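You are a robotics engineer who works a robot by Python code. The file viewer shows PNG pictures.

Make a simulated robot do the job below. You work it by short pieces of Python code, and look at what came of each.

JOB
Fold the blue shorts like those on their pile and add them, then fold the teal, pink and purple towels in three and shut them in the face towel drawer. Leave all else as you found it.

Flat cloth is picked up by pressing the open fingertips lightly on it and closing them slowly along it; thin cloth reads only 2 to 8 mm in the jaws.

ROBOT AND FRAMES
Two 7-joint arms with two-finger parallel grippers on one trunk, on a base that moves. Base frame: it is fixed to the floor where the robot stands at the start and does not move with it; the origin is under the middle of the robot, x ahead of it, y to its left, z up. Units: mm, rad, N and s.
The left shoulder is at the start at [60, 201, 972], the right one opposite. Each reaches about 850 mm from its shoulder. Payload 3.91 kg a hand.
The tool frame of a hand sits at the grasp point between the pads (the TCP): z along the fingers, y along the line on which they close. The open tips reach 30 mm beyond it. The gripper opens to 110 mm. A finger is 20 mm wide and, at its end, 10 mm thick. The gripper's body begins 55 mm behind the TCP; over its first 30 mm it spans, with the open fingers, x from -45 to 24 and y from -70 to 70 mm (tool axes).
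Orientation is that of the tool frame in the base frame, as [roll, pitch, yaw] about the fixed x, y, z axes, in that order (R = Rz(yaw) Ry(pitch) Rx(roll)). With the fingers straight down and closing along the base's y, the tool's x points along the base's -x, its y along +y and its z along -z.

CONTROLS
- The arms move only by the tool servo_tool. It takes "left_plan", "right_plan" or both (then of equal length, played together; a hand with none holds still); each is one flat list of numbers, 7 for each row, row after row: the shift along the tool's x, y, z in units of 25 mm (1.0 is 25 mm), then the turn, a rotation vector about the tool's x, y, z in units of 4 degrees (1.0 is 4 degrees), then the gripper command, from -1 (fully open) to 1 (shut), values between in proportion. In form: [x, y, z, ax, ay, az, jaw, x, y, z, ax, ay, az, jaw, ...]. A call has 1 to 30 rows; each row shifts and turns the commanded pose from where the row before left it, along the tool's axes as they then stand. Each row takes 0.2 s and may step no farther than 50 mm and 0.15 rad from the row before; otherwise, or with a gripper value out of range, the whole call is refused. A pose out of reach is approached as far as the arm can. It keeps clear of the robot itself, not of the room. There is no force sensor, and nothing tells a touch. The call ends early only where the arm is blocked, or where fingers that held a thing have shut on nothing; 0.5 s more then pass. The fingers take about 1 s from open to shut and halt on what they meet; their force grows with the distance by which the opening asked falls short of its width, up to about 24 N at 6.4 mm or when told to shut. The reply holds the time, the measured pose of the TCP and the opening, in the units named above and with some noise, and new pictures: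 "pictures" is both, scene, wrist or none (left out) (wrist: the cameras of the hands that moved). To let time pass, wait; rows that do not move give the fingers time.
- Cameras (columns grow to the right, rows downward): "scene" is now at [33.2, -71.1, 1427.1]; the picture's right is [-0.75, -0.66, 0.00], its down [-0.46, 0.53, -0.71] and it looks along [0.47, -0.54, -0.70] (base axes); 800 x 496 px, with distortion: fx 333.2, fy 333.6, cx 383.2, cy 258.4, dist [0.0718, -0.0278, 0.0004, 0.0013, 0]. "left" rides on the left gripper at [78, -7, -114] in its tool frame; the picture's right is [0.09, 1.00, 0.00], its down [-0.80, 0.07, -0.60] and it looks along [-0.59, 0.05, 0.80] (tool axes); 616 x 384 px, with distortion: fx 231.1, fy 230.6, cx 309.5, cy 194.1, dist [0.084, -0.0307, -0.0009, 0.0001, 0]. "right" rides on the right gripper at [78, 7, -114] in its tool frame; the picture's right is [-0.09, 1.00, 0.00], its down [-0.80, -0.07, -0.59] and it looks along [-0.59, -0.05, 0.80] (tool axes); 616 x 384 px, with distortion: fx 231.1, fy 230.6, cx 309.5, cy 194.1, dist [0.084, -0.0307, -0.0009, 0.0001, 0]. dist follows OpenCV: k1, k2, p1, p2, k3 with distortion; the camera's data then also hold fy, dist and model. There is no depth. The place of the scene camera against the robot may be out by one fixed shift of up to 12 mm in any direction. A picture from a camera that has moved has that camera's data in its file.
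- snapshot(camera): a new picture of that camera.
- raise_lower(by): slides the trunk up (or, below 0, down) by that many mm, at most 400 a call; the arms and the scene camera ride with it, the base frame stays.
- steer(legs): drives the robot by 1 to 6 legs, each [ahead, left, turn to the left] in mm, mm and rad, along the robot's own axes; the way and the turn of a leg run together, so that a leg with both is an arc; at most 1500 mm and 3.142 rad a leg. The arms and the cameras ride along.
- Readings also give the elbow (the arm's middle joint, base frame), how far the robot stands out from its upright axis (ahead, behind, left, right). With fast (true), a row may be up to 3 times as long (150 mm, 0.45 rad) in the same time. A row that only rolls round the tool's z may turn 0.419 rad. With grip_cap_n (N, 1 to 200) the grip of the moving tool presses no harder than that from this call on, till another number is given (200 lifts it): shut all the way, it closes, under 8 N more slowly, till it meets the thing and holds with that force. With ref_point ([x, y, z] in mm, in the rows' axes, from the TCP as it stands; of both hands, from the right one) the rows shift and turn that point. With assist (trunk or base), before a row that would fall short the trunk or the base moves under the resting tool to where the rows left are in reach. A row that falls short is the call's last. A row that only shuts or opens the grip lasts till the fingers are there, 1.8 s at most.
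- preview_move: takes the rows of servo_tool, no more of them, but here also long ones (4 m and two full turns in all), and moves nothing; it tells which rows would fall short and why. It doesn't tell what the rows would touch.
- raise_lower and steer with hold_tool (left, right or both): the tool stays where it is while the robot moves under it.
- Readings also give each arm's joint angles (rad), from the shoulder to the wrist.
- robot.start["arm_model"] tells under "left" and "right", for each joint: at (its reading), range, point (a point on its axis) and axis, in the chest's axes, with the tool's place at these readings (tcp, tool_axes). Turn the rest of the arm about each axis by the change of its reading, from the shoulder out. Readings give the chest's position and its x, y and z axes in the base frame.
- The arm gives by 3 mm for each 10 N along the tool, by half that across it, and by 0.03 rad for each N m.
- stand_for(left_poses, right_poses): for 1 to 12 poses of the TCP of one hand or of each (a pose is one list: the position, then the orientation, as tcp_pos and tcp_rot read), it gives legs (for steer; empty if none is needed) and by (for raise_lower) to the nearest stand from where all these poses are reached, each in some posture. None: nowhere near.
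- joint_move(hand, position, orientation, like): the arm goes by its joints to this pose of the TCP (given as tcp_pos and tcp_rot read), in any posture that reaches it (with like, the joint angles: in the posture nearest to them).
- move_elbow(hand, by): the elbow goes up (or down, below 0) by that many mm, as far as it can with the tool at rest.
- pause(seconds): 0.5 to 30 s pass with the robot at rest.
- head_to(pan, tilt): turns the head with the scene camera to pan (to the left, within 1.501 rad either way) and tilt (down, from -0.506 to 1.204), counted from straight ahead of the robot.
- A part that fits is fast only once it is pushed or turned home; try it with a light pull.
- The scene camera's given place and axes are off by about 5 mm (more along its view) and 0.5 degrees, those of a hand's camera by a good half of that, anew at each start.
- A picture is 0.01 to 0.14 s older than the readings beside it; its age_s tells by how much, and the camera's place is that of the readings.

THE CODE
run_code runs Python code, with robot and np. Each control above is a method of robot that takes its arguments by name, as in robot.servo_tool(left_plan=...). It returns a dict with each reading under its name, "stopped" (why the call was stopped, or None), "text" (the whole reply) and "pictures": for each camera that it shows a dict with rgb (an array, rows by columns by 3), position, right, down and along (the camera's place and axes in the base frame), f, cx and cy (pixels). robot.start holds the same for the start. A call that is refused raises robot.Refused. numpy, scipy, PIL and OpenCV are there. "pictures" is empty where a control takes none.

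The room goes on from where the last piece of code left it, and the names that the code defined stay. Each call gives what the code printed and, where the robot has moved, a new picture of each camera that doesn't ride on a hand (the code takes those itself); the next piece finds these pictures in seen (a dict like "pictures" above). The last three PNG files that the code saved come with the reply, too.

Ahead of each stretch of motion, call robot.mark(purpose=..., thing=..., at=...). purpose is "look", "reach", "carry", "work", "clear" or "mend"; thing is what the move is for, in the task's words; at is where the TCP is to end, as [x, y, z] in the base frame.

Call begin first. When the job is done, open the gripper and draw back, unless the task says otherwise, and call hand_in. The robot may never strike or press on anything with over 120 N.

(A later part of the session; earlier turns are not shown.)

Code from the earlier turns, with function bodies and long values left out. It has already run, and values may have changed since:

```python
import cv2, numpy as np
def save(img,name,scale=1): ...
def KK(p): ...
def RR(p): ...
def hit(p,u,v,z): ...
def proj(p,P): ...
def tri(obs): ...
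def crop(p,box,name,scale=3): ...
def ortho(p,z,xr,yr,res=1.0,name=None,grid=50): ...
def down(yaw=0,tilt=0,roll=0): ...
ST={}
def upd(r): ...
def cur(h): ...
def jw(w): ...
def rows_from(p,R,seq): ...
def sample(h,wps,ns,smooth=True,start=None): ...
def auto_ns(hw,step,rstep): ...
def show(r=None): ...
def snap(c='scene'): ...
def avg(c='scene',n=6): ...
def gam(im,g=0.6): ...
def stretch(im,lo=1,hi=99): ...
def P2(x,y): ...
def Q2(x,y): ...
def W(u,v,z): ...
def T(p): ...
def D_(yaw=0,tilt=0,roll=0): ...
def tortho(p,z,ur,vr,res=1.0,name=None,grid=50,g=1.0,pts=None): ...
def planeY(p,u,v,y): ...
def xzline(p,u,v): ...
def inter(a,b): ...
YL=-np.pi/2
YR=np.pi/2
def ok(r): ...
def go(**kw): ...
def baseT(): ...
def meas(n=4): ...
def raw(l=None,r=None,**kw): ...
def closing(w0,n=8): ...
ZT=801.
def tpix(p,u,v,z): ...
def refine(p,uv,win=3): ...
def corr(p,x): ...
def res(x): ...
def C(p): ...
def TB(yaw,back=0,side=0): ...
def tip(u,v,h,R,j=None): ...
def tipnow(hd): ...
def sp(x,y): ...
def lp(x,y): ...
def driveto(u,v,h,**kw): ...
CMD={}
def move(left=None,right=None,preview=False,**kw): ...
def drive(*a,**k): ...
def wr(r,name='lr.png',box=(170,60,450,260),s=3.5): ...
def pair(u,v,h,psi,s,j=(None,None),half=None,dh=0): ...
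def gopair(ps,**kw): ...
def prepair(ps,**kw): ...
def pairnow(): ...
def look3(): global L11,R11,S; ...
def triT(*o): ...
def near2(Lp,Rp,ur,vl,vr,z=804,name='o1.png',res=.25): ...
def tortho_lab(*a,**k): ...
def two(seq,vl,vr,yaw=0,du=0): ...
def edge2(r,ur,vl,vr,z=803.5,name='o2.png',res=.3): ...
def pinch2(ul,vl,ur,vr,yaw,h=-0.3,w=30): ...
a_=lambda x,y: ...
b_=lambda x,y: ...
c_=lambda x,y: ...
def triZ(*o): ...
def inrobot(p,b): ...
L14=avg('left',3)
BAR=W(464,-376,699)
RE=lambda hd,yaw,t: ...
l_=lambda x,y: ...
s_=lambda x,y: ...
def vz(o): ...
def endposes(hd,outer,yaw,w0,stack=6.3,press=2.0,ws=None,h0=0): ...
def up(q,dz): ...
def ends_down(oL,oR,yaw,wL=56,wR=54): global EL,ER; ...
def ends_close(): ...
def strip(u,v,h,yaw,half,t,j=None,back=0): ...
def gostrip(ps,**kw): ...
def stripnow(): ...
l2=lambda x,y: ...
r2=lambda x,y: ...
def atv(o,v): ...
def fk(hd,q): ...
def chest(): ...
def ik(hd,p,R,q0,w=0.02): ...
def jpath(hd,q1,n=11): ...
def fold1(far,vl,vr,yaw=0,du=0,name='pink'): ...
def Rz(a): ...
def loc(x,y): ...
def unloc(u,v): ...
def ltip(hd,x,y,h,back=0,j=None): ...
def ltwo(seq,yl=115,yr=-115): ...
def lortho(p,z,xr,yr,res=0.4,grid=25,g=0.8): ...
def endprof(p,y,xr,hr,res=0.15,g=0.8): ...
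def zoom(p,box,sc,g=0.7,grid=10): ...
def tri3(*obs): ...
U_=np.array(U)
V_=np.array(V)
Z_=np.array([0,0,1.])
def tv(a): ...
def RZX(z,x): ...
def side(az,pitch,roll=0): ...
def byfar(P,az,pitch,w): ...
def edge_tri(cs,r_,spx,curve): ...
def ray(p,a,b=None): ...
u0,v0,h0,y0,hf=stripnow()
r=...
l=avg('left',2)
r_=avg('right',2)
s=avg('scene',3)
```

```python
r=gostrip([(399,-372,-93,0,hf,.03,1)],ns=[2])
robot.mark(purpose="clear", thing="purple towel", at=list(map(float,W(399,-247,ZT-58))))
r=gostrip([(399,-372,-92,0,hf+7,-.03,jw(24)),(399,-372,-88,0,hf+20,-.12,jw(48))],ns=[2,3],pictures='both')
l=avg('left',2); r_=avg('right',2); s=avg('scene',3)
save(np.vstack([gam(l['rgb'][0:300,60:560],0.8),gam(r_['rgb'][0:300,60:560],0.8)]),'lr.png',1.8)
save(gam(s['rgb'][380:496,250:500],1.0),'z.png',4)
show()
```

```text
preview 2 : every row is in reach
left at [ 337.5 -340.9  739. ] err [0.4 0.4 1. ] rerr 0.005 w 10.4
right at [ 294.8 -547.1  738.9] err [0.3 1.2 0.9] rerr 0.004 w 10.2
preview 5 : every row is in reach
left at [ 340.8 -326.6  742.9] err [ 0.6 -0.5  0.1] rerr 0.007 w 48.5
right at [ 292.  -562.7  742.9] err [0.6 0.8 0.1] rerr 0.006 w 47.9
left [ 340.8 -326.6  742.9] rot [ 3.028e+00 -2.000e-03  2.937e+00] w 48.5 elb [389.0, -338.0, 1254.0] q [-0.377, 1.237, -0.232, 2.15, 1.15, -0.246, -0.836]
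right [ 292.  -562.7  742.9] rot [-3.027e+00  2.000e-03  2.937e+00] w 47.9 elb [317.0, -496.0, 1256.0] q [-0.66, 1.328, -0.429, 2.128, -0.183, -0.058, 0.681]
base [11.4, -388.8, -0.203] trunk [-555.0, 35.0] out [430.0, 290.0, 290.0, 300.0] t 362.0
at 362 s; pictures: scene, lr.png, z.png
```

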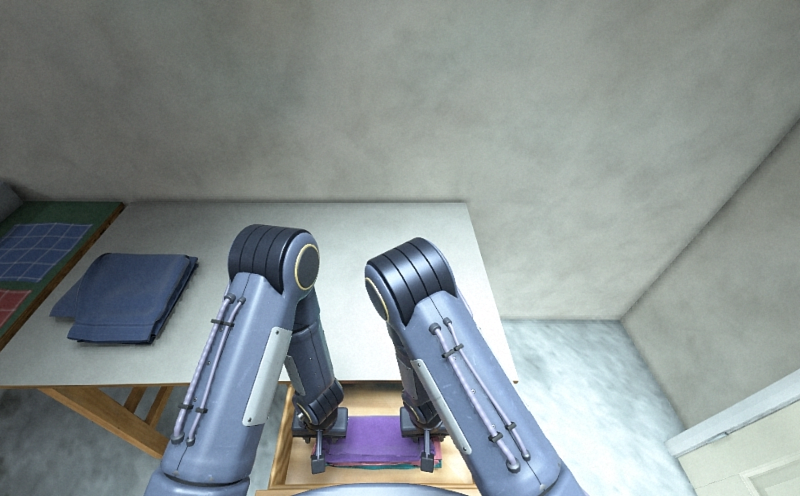

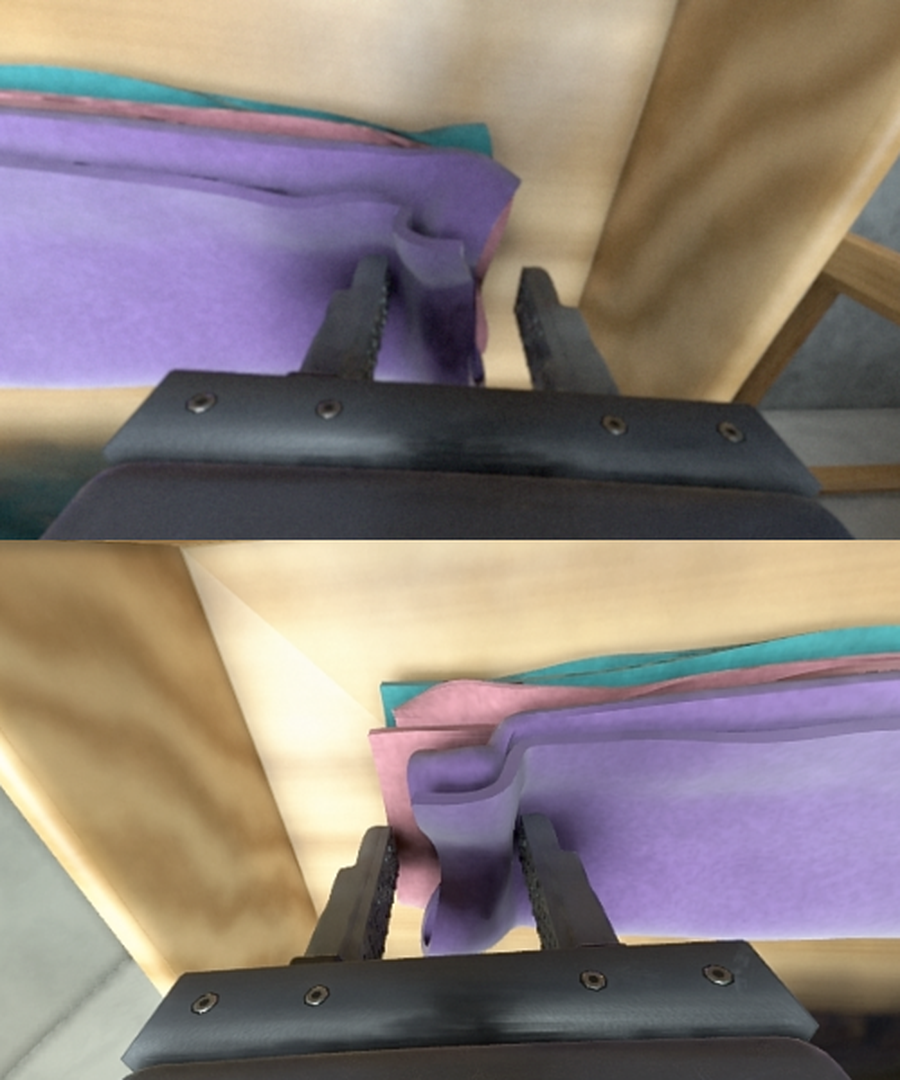

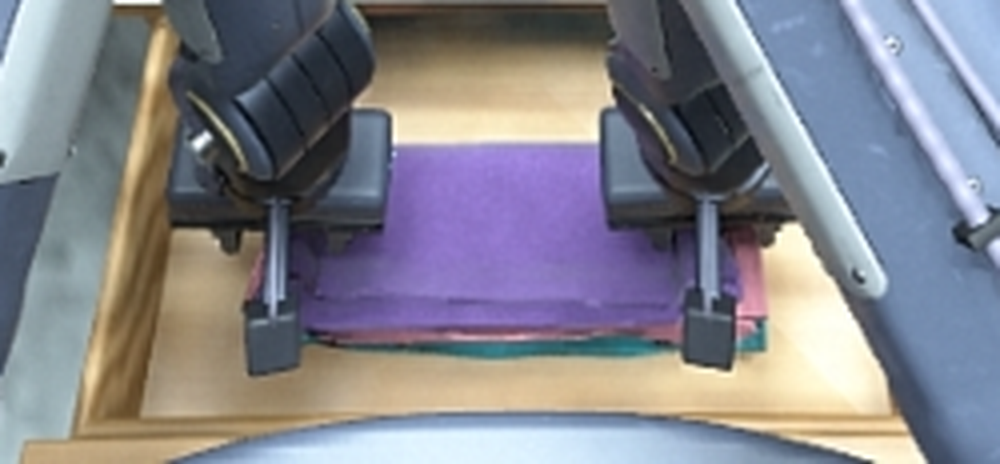

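```python
j=jw(48)
r=gostrip([(400,-372,-56,0,hf+22,-.06,j)],ns=[2],pictures='both')
for i in range(2): snap('scene')
l=avg('left',4); r_=avg('right',4); s=avg('scene',4)
save(np.vstack([gam(l['rgb'][50:230,170:430],0.7),gam(r_['rgb'][50:230,190:450],0.7)]),'lr.png',3.3)
save(gam(s['rgb'][380:496,250:500],1.0),'z.png',4)
show()
```

```text
preview 2 : every row is in reach
left at [ 342.1 -322.1  775. ] err [0.1 0.5 0.1] rerr 0.004 w 48.1
right at [ 292.2 -567.6  775. ] err [ 0.6 -0.2  0.1] rerr 0.003 w 47.4
left [ 342.1 -322.1  775. ] rot [ 3.084e+00 -2.000e-03  2.937e+00] w 48.1 elb [376.0, -318.0, 1290.0] q [-0.384, 1.112, -0.267, 2.222, 1.136, -0.171, -0.871]
right [ 292.2 -567.6  775. ] rot [-3.082  0.     2.936] w 47.4 elb [308.0, -532.0, 1291.0] q [-0.607, 1.183, -0.415, 2.199, -0.227, -0.04, 0.635]
base [11.4, -388.8, -0.203] trunk [-555.0, 35.0] out [420.0, 290.0, 290.0, 300.0] t 363.0
at 363 s; pictures: scene, lr.png, z.png
```

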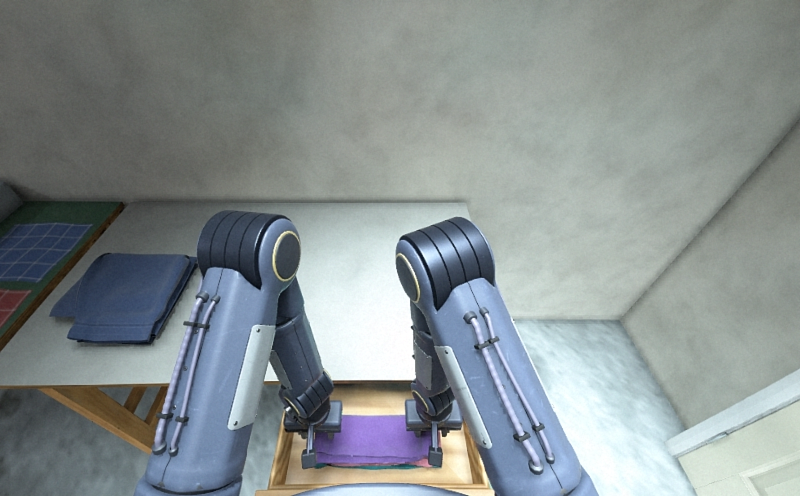

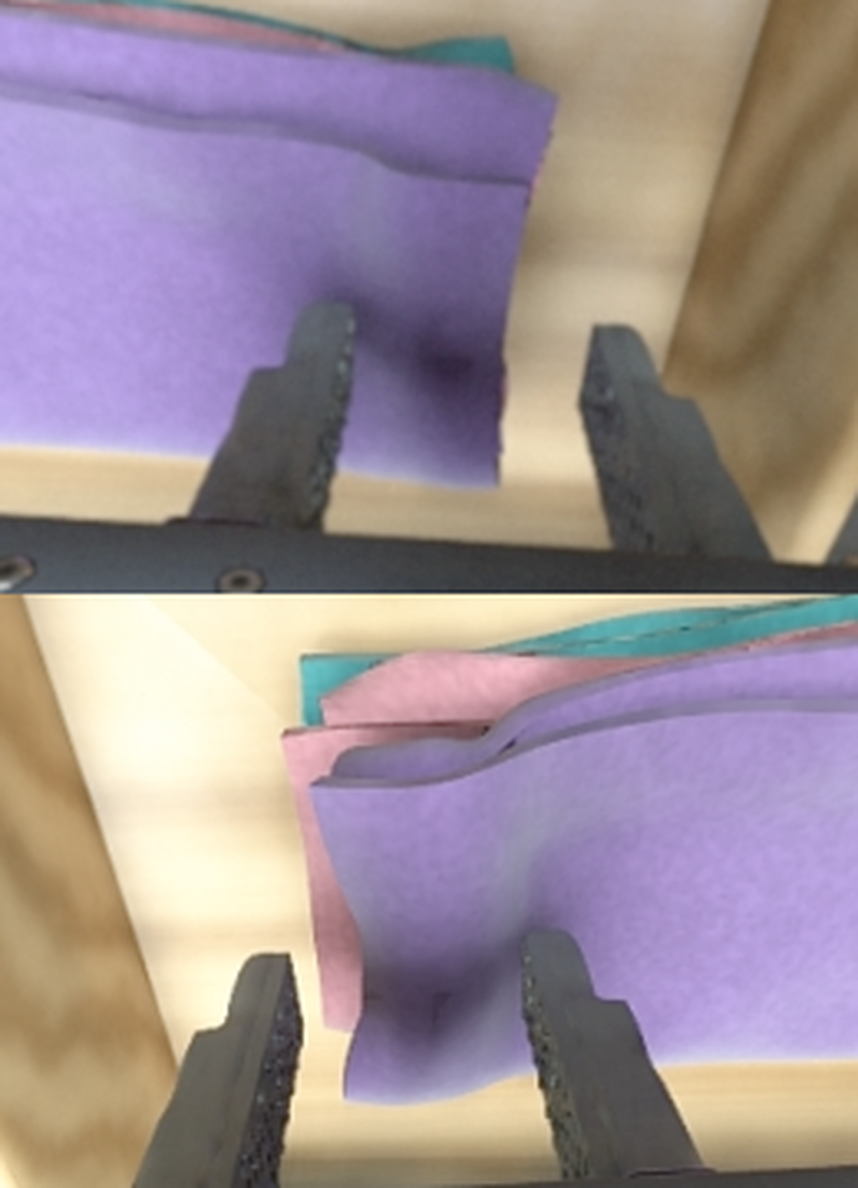

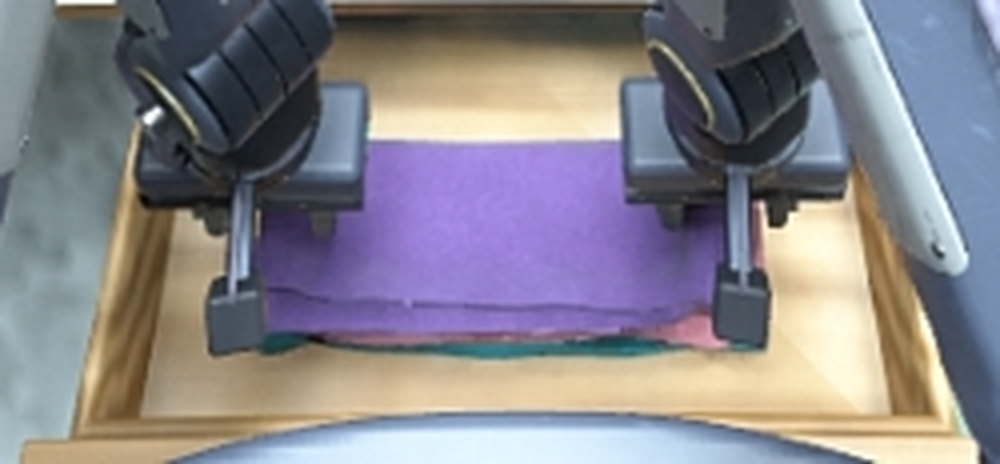

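```python
print(np.round(T(BAR),1) if 'BAR' in globals() else None)
def barpose(u,v,z,hd,back=0,b=-0.75,w=28):
    R=TB(YL if hd=='left' else YR,b); zt=R.apply([0,0,1])
    return (W(u,v,z)-(10+back)*zt,R,jw(w))
for hd,dv in (('left',0),('left',60),('right',0),('right',-60)):
    du=260
    CMD.clear()
    vv=-245 if hd=='left' else -500
    up=[tip(405,vv,10,RE(hd,0,0),jw(48)),tip(440,vv,70,Rz(-0.4 if hd=='left' else 0.4)*RE(hd,0,0),jw(40))]
    way=up+[barpose(236+du,-376+dv,699,hd,70),barpose(236+du,-376+dv,699,hd,0),barpose(464+du,-376+dv,699,hd,0)]
    print(hd,dv); move(**{hd:way},ns=[2,3,10,3,8],preview=True)
```

```text
[ 464. -376.  699.]
left 0
preview 26 : left hand would fall short: row 14, 15 (row 14: the arm would meet the robot's body; short by 5.0 mm and 0.035 rad; another posture of the arm reaches the last pose; with assist the robot looks for a place from which the rows are in reach)
left 60
preview 26 : left hand would fall short: row 14, 15 (row 14: the arm would meet the robot's body; short by 6.0 mm and 0.035 rad; another posture of the arm reaches the last pose; with assist the robot looks for a place from which the rows are in reach)
right 0
preview 26 : right hand would fall short: row 14, 15, 16, 17, 18 (row 14: the arm would meet the other arm; short by 21.0 mm and 0.14 rad; another posture of the arm reaches the last pose; with assist the robot looks for a place from which the rows are in reach)
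right -60
preview 26 : right hand would fall short: row 14, 15, 16 (row 14: the arm would meet the other arm; short by 15.0 mm and 0.105 rad; another posture of the arm reaches the last pose; with assist the robot looks for a place from which the rows are in reach)
at 363 s; pictures: scene
```

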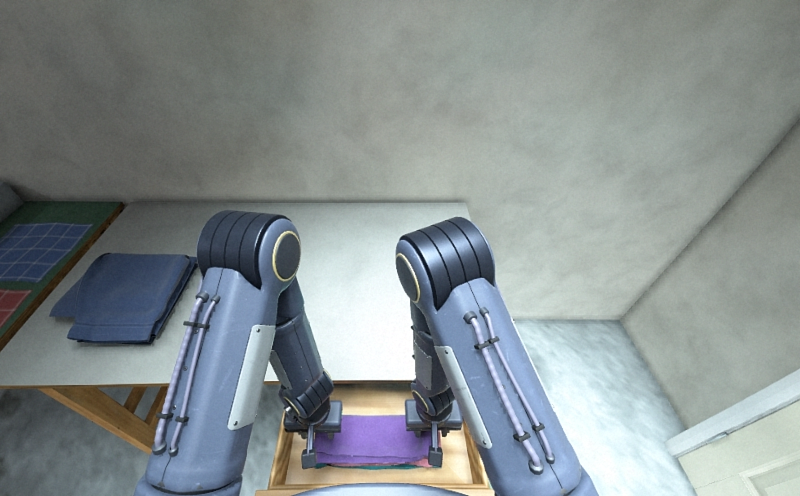

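```python
for hd,du,dv in (('left',285,0),('left',285,70),('left',285,135),('right',285,0),('right',285,-100)):
    CMD.clear()
    ot='right' if hd=='left' else 'left'
    sg=1 if hd=='left' else -1
    vv=-372+sg*127
    up=[tip(405,vv,10,RE(hd,0,sg*-0.03),jw(48)),tip(450,vv,60,Rz(-0.6*sg)*RE(hd,0,0),jw(40))]
    way=up+[barpose(236+du,-376+dv,699,hd,50),barpose(236+du,-376+dv,699,hd,0),barpose(464+du,-376+dv,699,hd,0)]
    idle=[tip(405,-372-sg*127,10,RE(ot,0,0),jw(48))]+[tip(460,-372-sg*215,70,RE(ot,0,0),jw(48))]*4
    print(hd,dv); move(**{hd:way,ot:idle},ns=[2,5,10,3,8],preview=True)
```

```text
left 0
preview 28 : every row is in reach
left 70
preview 28 : every row is in reach
left 135
preview 28 : every row is in reach
right 0
preview 28 : every row is in reach
right -100
preview 28 : every row is in reach
at 363 s; pictures: scene
```

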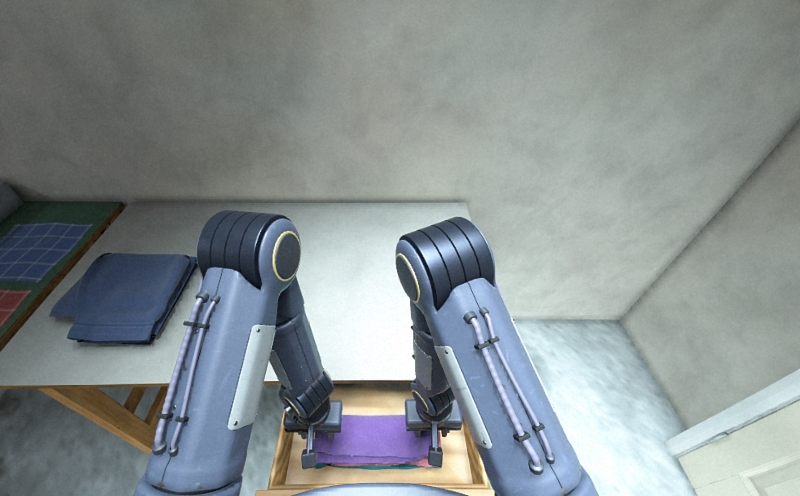

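```python
CMD.clear()
robot.mark(purpose="clear", thing="purple towel", at=list(map(float,W(450,-250,ZT+90))))
r=go(left=[tip(405,-245,10,RE('left',0,-0.03),jw(44)),tip(450,-250,60,Rz(-0.6)*RE('left',0,0),jw(34))],
     right=[tip(405,-499,10,RE('right',0,0),jw(48)),tip(460,-587,70,RE('right',0,0),jw(60))],ns=[2,5],pictures='both')
s=avg('scene',6); l=avg('left',3); r_=avg('right',3)
save(gam(s['rgb'][380:496,250:500],0.9),'z.png',4)
save(np.vstack([gam(l['rgb'][0:260],0.8),gam(r_['rgb'][0:260],0.8)]),'lr.png',1.6)
tortho(C(s),712,(280,520),(-620,-140),0.5,'o.png',20,0.9);
show()
```

```text
preview 7 : every row is in reach
left at [ 389.9 -336.6  890.4] err [-0.5 -1.  -0.6] rerr 0.004 w 33.2
right at [ 332.4 -667.2  900.4] err [ 0.2  0.5 -0.6] rerr 0.006 w 59.5
left [ 389.9 -336.6  890.4] rot [3.14  0.    2.342] w 33.2 elb [252.0, -363.0, 1376.0] q [-0.892, 0.913, -0.836, 2.169, 0.7, 0.457, -0.993]
right [ 332.4 -667.2  900.4] rot [ 3.138e+00 -2.000e-03  2.943e+00] w 59.5 elb [203.0, -680.0, 1390.0] q [-0.298, 0.607, -0.374, 2.159, -0.339, 0.426, 0.29]
base [11.4, -388.8, -0.203] trunk [-555.0, 35.0] out [420.0, 290.0, 300.0, 300.0] t 366.2
at 366 s; pictures: scene, z.png, lr.png, o.png
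```

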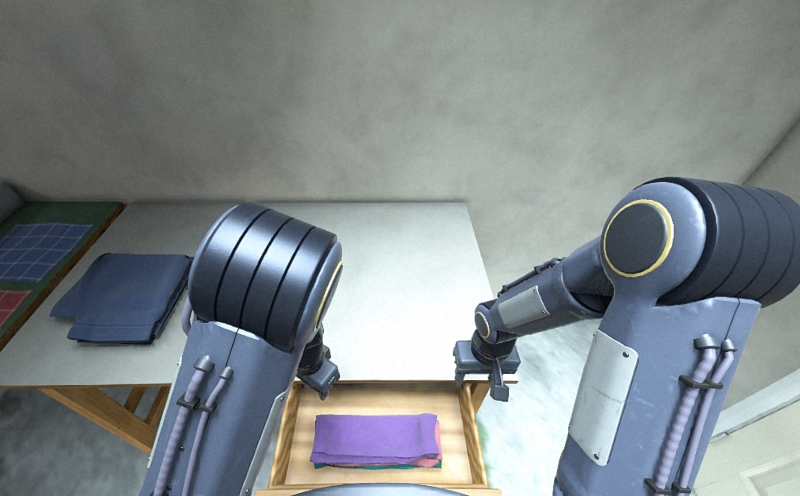

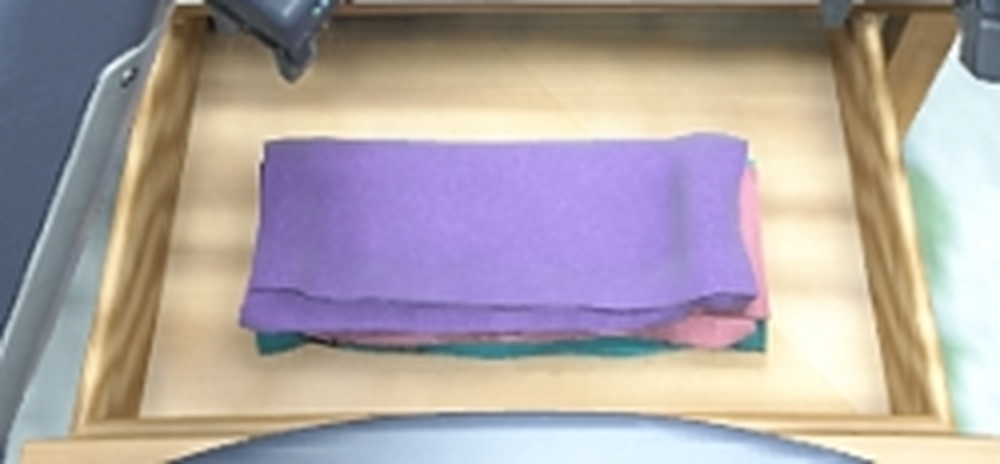

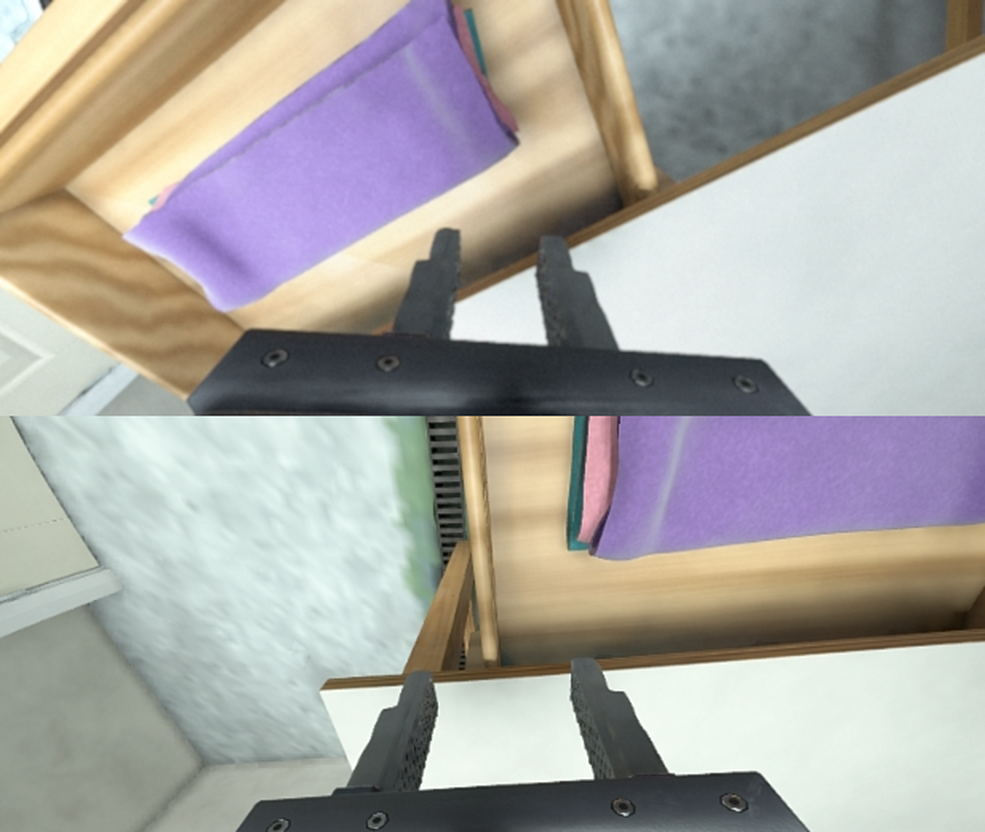

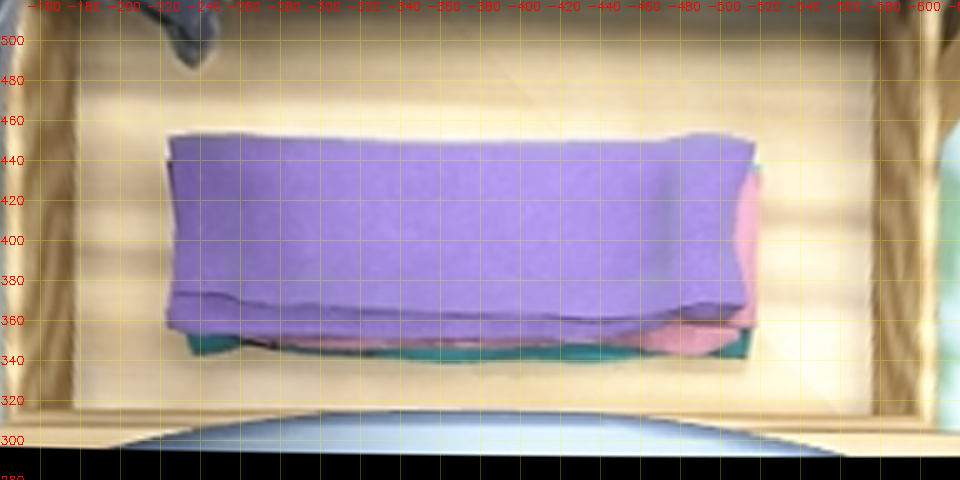

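```python
cs=C(s)
print('near right',tri3((cs,(438.6,453.6)),(l,(77,148.5))))
print('far right',tri3((cs,(436.4,415)),(r_,(369.5,84.5))))
print('far left',tri3((cs,(316,415)),(l,(323,89))))
print('teal near right',tri3((cs,(441.4,467.3)),(l,(93,126))))
```

```text
near right (array([ 359.5, -507.1,  -55.3]), [1.0, 1.0])
far right (array([ 446.5, -515.9,  -81.3]), [1.1, 1.1])
far left (array([ 441.5, -228.8,  -64.7]), [1.6, 1.6])
teal near right (array([ 346. , -517.4, -107.5]), [0.8, 0.8])
at 366 s; pictures: none, as the robot has not moved
```

```python
save(zoom(l,(60,0,340,210),4,0.9),'a.png')
curve=np.array([(447,10),(415,38),(350,80),(300,110),(240,152),(180,193),(160,205),(123,238)])/1.6
cc=np.vstack([np.linspace(curve[i],curve[i+1],40) for i in range(len(curve)-1)])
for zx,zy in [(262,289),(300,289),(340,295),(400,301),(500,305),(600,309),(660,307),(700,293),(750,296)]:
    o,d=ray(cs,(250+zx/4-0.4,380+zy/4-0.4)); ts=np.linspace(780,960,361); X=o+ts[:,None]*d
    uv=np.array(proj(l,X))[:,:2]
    D=np.linalg.norm(uv[:,None]-cc[None],axis=2).min(1); k=D.argmin(); q=T(X[k])
    print(zx,np.round([q[0],q[1],q[2]-ZT]),round(D[k],1))
print('floor corner',tri3((cs,(250+890/4,380+415/4)),(l,(67/1.6,189/1.6))))
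```

```text
262 [ 364. -240.  -53.] 0.2
300 [ 364. -260.  -55.] 0.2
340 [ 363. -281.  -61.] 0.1
400 [ 361. -314.  -66.] 0.2
500 [ 358. -368.  -67.] 0.1
600 [ 357. -423.  -73.] 0.1
660 [ 357. -456.  -70.] 0.1
700 [ 359. -476.  -51.] 0.0
750 [ 360. -504.  -60.] 0.2
floor corner (array([ 312. , -579.7, -117.8]), [5.6, 5.6])
at 366 s; pictures: a.png
```

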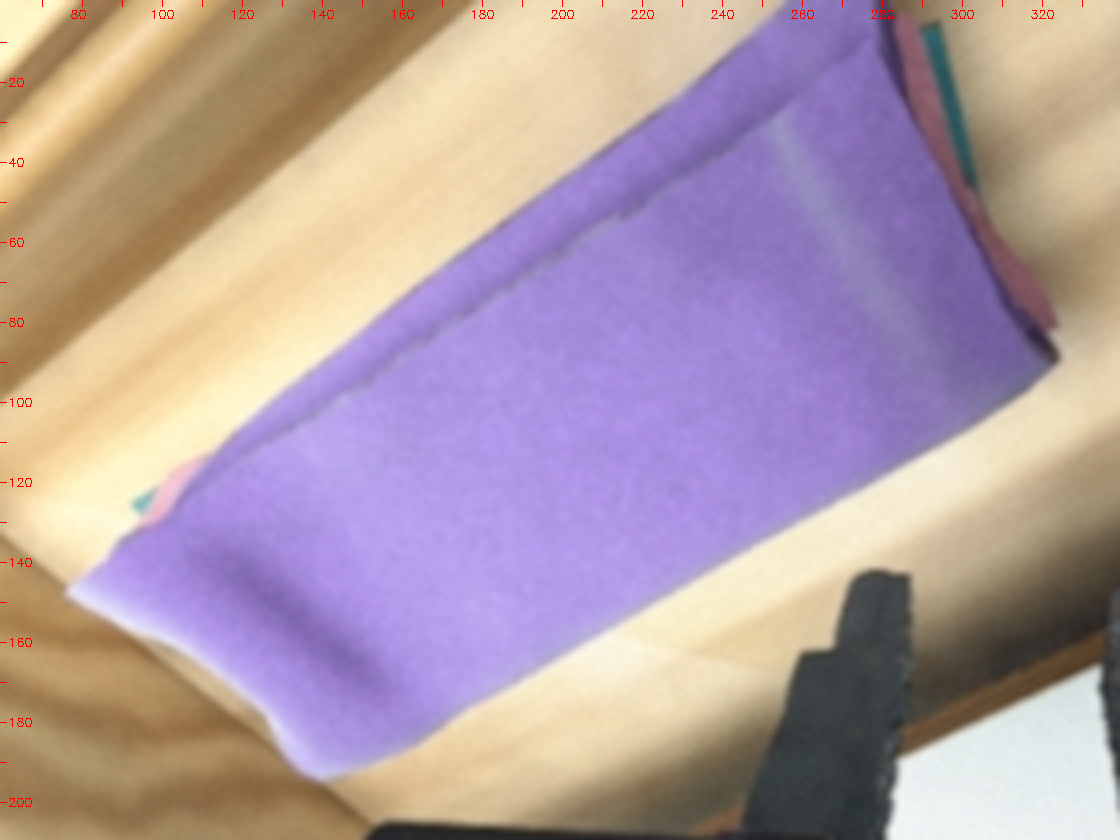

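```python
robot.mark(purpose="reach", thing="face towel drawer's handle", at=list(map(float,barpose(236,-376,699,'left',0)[0])))
driveto(-195,-500,0)
CMD.clear()
print(baseT(),tipnow('left'),tipnow('right'))
s=avg('scene',5); l=avg('left',3); r_=avg('right',3)
save(zoom(s,(200,280,520,496),3.2,0.9),'a.png')
save(np.vstack([gam(l['rgb'][0:260],0.8),gam(r_['rgb'][0:260],0.8)]),'lr.png',1.6)
for p in (C(s),l,r_):
    print([np.round(np.array(proj(p,np.array([W(236,v,699)]))).ravel()[:2],1) for v in (-326,-376,-426)])
```

```text
base(T) [-1.92368e+02 -5.01378e+02 -3.00000e-03] L [ 165.8 -371.9   59.9] R [ 175.3 -707.4   69.5]
(np.float64(-192.36786914730135), np.float64(-501.3782433649537), -0.002999999999999975) [ 165.8 -371.9   59.9] [ 175.3 -707.4   69.5]
[array([312.5, 389. ]), array([331.7, 388.6]), array([350.9, 388.2])]
[array([363.8, 129.6]), array([330.3, 146.6]), array([300. , 161.9])]
[array([607.4, 115.9]), array([567. , 119.1]), array([525.7, 122.7])]
at 369 s; pictures: scene, a.png, lr.png
```

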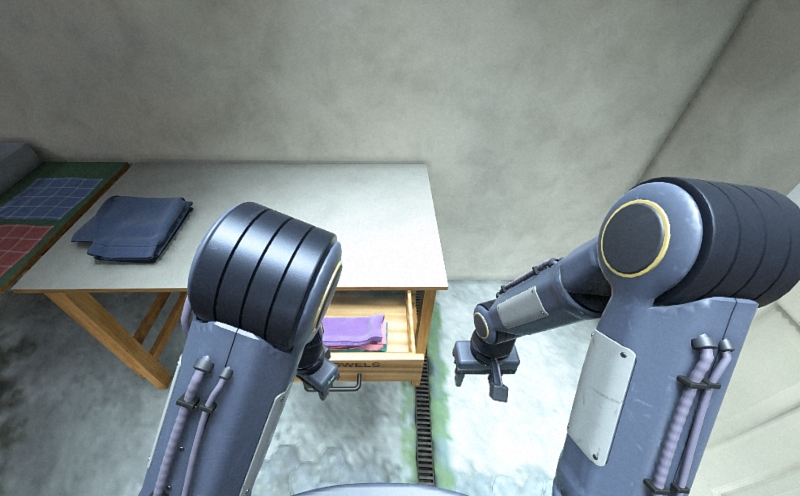

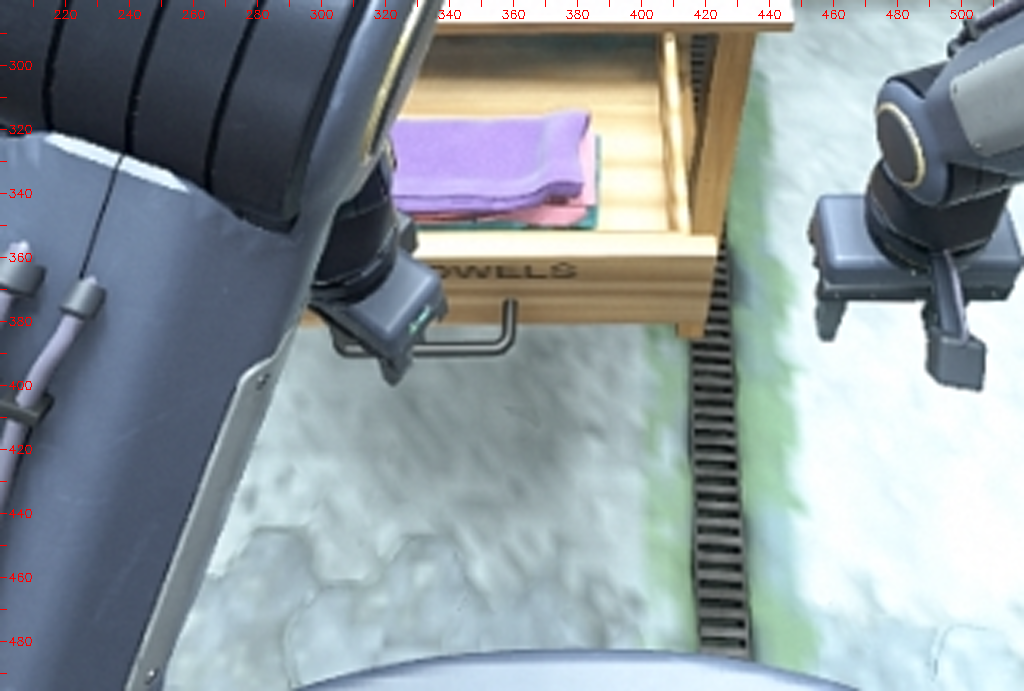

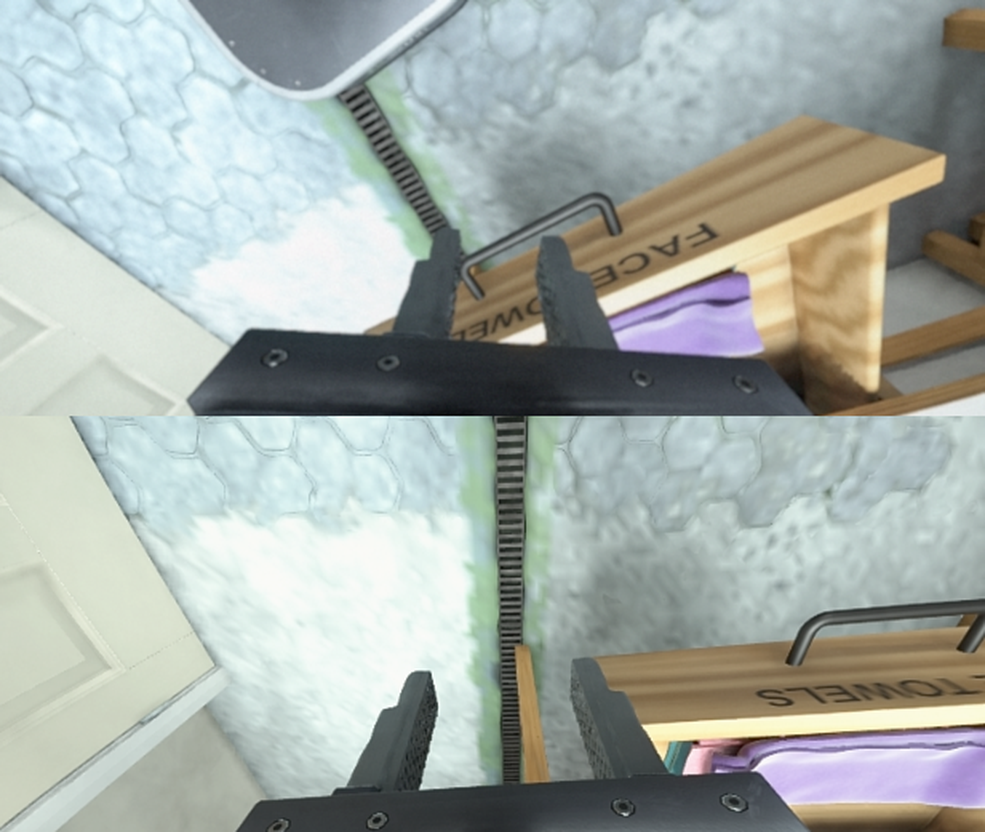

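```python
r=go(left=[barpose(236,-376,699,'left',50),barpose(236,-376,699,'left',0)],ns=[10,3])
r=raw([[0,0,0,0,0,0,1]],None,pictures='wrist')
l=avg('left',2)
save(gam(l['rgb'],0.8),'lr.png',1.6)
show()
```

```text
preview 13 : every row is in reach
left at [ 149.3 -414.4  706. ] err [ 0.6  0.1 -0.3] rerr 0.006 w 27.0
L [ 229.5 -376.1  706.9] 11.7 R [ 175.4 -707.4  900.4] 59.5 t 372.5
left [ 149.  -414.7  706.9] rot [ 2.386e+00 -2.000e-03  1.368e+00] w 11.7 elb [73.0, -477.0, 1149.1] q [-0.478, 1.616, -0.426, 2.033, 0.257, -1.044, -1.283]
right [  29.2 -728.2  900.4] rot [-3.138  0.     2.941] w 59.5 elb [-101.0, -739.0, 1391.0] q [-0.312, 0.606, -0.382, 2.162, -0.342, 0.426, 0.3]
base [-289.5, -452.3, -0.206] trunk [-554.0, 36.0] out [450.0, 290.0, 300.0, 300.0] t 372.5
at 373 s; pictures: scene, lr.png
```

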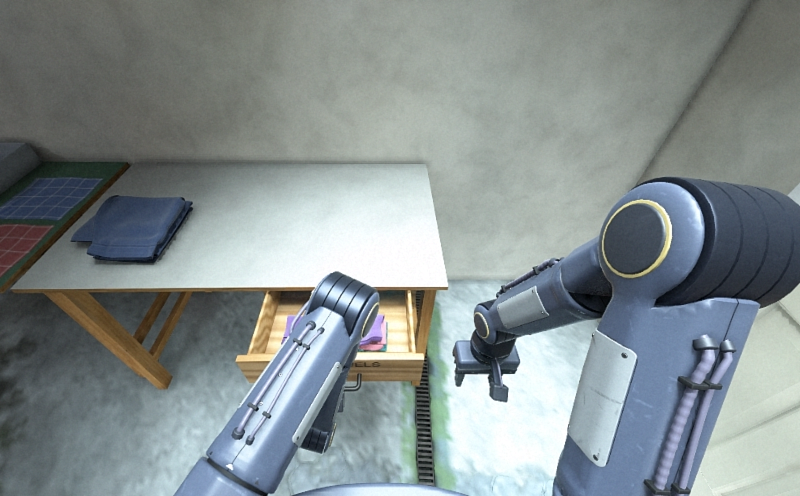

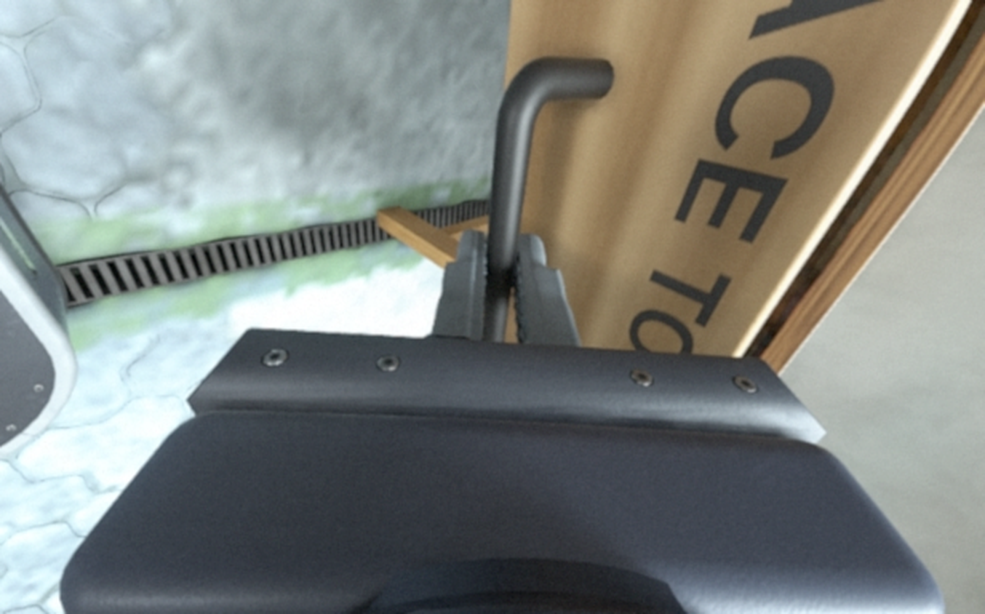

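```python
def bp(u): 
    p,R,_=barpose(u,-376,699,'left',0); return (p,R,1)
robot.mark(purpose="work", thing="push the face towel drawer shut", at=list(map(float,bp(465)[0])))
r=go(left=[bp(246),bp(440),bp(458),bp(465.5)],ns=[1,10,2,2],pictures='both')
print(r['stopped'], np.round(T(cur('left')[0]),1), np.round(T(bp(465.5)[0]),1))
l=avg('left',3); s=avg('scene',4); r_=avg('right',3)
save(np.vstack([gam(l['rgb'][0:260],0.8),gam(r_['rgb'][0:260],0.8)]),'lr.png',1.6)
save(zoom(s,(230,250,480,380),4,0.9),'a.png')
show()
```

```text
preview 15 : every row is in reach
left at [ 364.3 -460.3  705.8] err [-9.2  0.5 -0.5] rerr 0.012 w 11.7
None [ 449.6 -377.4  705.8] [ 458.7 -376.   706.3]
left [ 364.3 -460.3  705.8] rot [ 2.403e+00 -2.000e-03  1.370e+00] w 11.7 elb [104.0, -431.0, 1144.0] q [-0.314, 1.581, -0.531, 1.307, 0.127, -0.342, -1.347]
right [  28.7 -728.3  900.6] rot [-3.14   0.     2.941] w 59.5 elb [-99.0, -739.0, 1391.0] q [-0.307, 0.614, -0.38, 2.159, -0.342, 0.421, 0.3]
base [-289.5, -452.3, -0.206] trunk [-554.0, 36.0] out [670.0, 290.0, 290.0, 300.0] t 375.9
at 376 s; pictures: scene, lr.png, a.png
```

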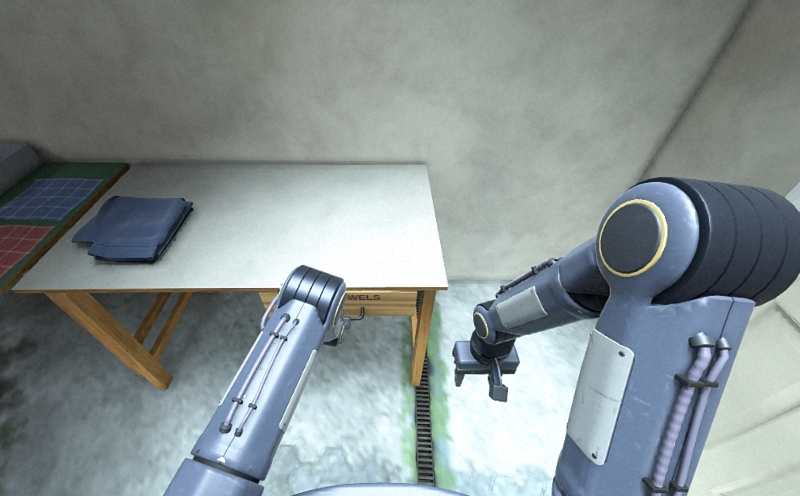

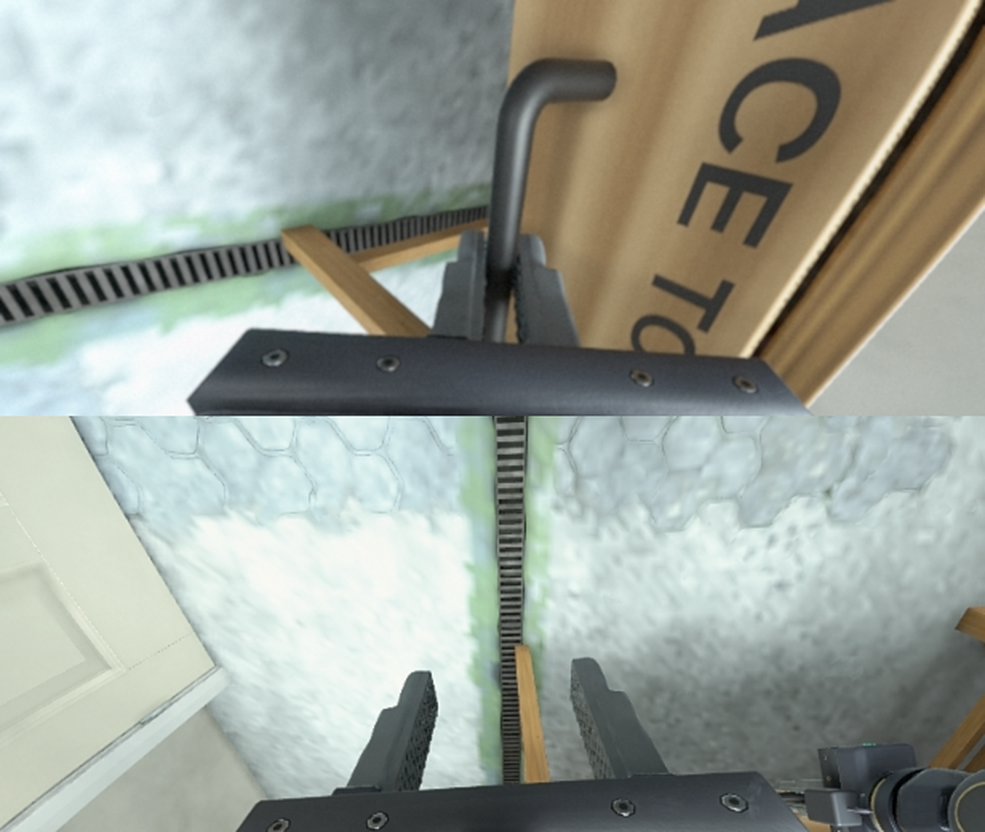

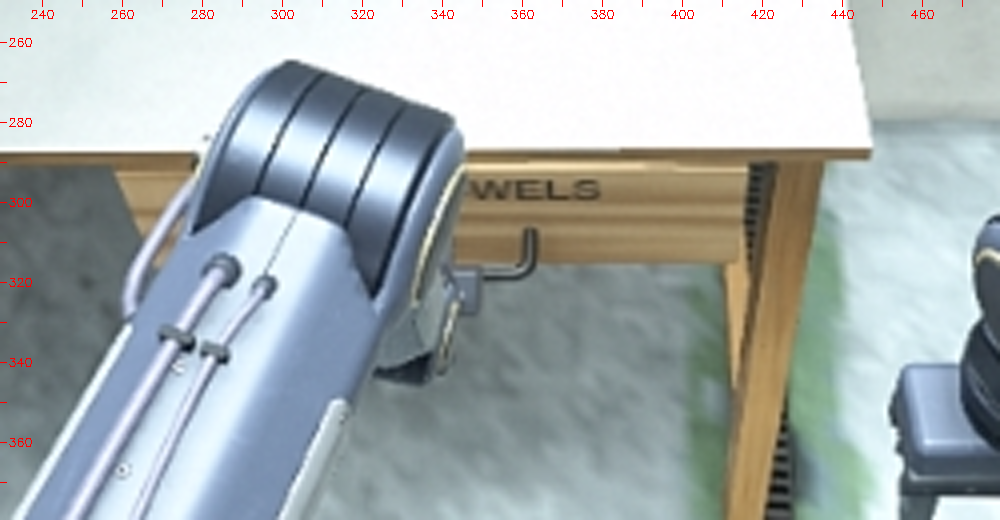

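```python
N_s,N_l=s,l
for k,v in list(globals().items()):
    if isinstance(v,dict) and 'rgb' in v and 'position' in v:
        q=T(v['position']); X=W(464,-376,699); px=np.array(proj(v,np.array([X]))).ravel()
        d=(X-np.array(v['position']))@np.array(v['along'])
        h_,w_=v['rgb'].shape[:2]
        if d>0 and 0<px[0]<w_ and 0<px[1]<(h_ if w_==800 else 240): print(k,w_,np.round(q),np.round(px[:2]),round(d))
cs=C(s)
for px in [(240,287.2),(360,286.7),(440,286.3)]:
    print('table edge',np.round(T(hit(cs,px[0],px[1],801)),1))
print('bar',np.round(T(hit(cs,355,317.8,699)),1))
```

```text
S0 800 [  47.  -63. 1427.] [382. 315.] 883
S1 800 [  62.   12. 1425.] [597. 387.] 741
S2 800 [  62.   13. 1565.] [572. 412.] 842
s 800 [-130. -503. 1564.] [342. 315.] 1035
l 616 [ 368. -299.  785.] [319. 174.] 149
S3 800 [  62.   13. 1565.] [572. 412.] 841
r_ 616 [  97. -701. 1015.] [498. 239.] 455
S4 800 [  65.   11. 1565.] [572. 412.] 841
R5 616 [ 556. -374.  959.] [421.   0.] 203
S 800 [ 156. -424. 1567.] [363. 412.] 839
p 616 [  97. -701. 1015.] [498. 239.] 454
R7 616 [ 410. -378.  998.] [255.  25.] 245
R8 616 [ 721. -365. 1194.] [381.   2.] 425
S_teal 800 [ 270. -516. 1569.] [320. 469.] 759
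L12 616 [ 517. -335.  978.] [238.  58.] 241
L13 616 [ 564. -332. 1013.] [217.  53.] 272
R13 616 [ 571. -719. 1016.] [376. 236.] 454
L14 616 [ 336. -296.  824.] [310. 144.] 191
p0 800 [  47.  -63. 1427.] [382. 315.] 883
L15 616 [ 449. -316. 1014.] [249.  14.] 252
R15 616 [ 496. -568. 1016.] [499.   2.] 250
s0 800 [ 224. -378. 1564.] [381. 443.] 789
L17 616 [ 323. -269.  834.] [170. 222.] 191
R17 616 [ 321. -489.  835.] [453. 223.] 194
S_pink 800 [ 291. -488. 1568.] [331. 478.] 745
Rp 616 [ 740. -641.  969.] [507. 215.] 361
H_s 800 [ 223. -379. 1564.] [381. 443.] 790
H_l 616 [ 798. -191. 1350.] [175. 156.] 651
cs 800 [ 151. -387. 1568.] [378. 411.] 842
N_s 800 [-130. -503. 1564.] [342. 315.] 1035
N_l 616 [ 368. -299.  785.] [319. 174.] 149
table edge [497.6 -94.  801. ]
table edge [ 493.2 -445.5  801. ]
table edge [ 491.7 -682.2  801. ]
bar [ 453.4 -426.3  699. ]
at 376 s; pictures: none, as the robot has not moved
```

```python
def section(p,v,ur=(440,530),zr=(680,820),res=0.14):
    us=np.arange(ur[0],ur[1],res); zs=np.arange(zr[1],zr[0],-res)
    Uu,Zz=np.meshgrid(us,zs)
    P=Uu.ravel()[:,None]*U_+v*V_+Zz.ravel()[:,None]*Z_
    uv=np.array(proj(p,P)).reshape(Uu.shape+(-1,))[...,:2].astype(np.float32)
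    return cv2.remap(p['rgb'],uv[...,0],uv[...,1],cv2.INTER_CUBIC)
def rect(p,u,vr=(-400,-280),zr=(680,820),res=0.2):
    vs=np.arange(vr[1],vr[0],-res); zs=np.arange(zr[1],zr[0],-res)
    Vv,Zz=np.meshgrid(vs,zs)
    P=u*U_+Vv.ravel()[:,None]*V_+Zz.ravel()[:,None]*Z_
    uv=np.array(proj(p,P)).reshape(Vv.shape+(-1,))[...,:2].astype(np.float32)
    im=gam(cv2.remap(p['rgb'],uv[...,0],uv[...,1],cv2.INTER_CUBIC),0.8).copy()
    for z in range(zr[0],zr[1]+1,10):
        k=int((zr[1]-z)/res); cv2.line(im,(0,k),(25,k),(255,0,0),1); cv2.putText(im,str(z),(28,k+4),0,0.4,(255,0,0),1)
    return im
save(np.hstack([rect(L14,497),rect(N_l,493)]),'a.png')
save(np.vstack([gam(L14['rgb'][0:260],0.8),gam(N_l['rgb'][0:260],0.8)]),'lr.png',1.6)
print(T(L14['position']),T(N_l['position']))
```

```text
[ 336.14202053 -296.31535909  823.5       ] [ 368.34011006 -298.97863355  784.8       ]
at 376 s; pictures: a.png, lr.png
```

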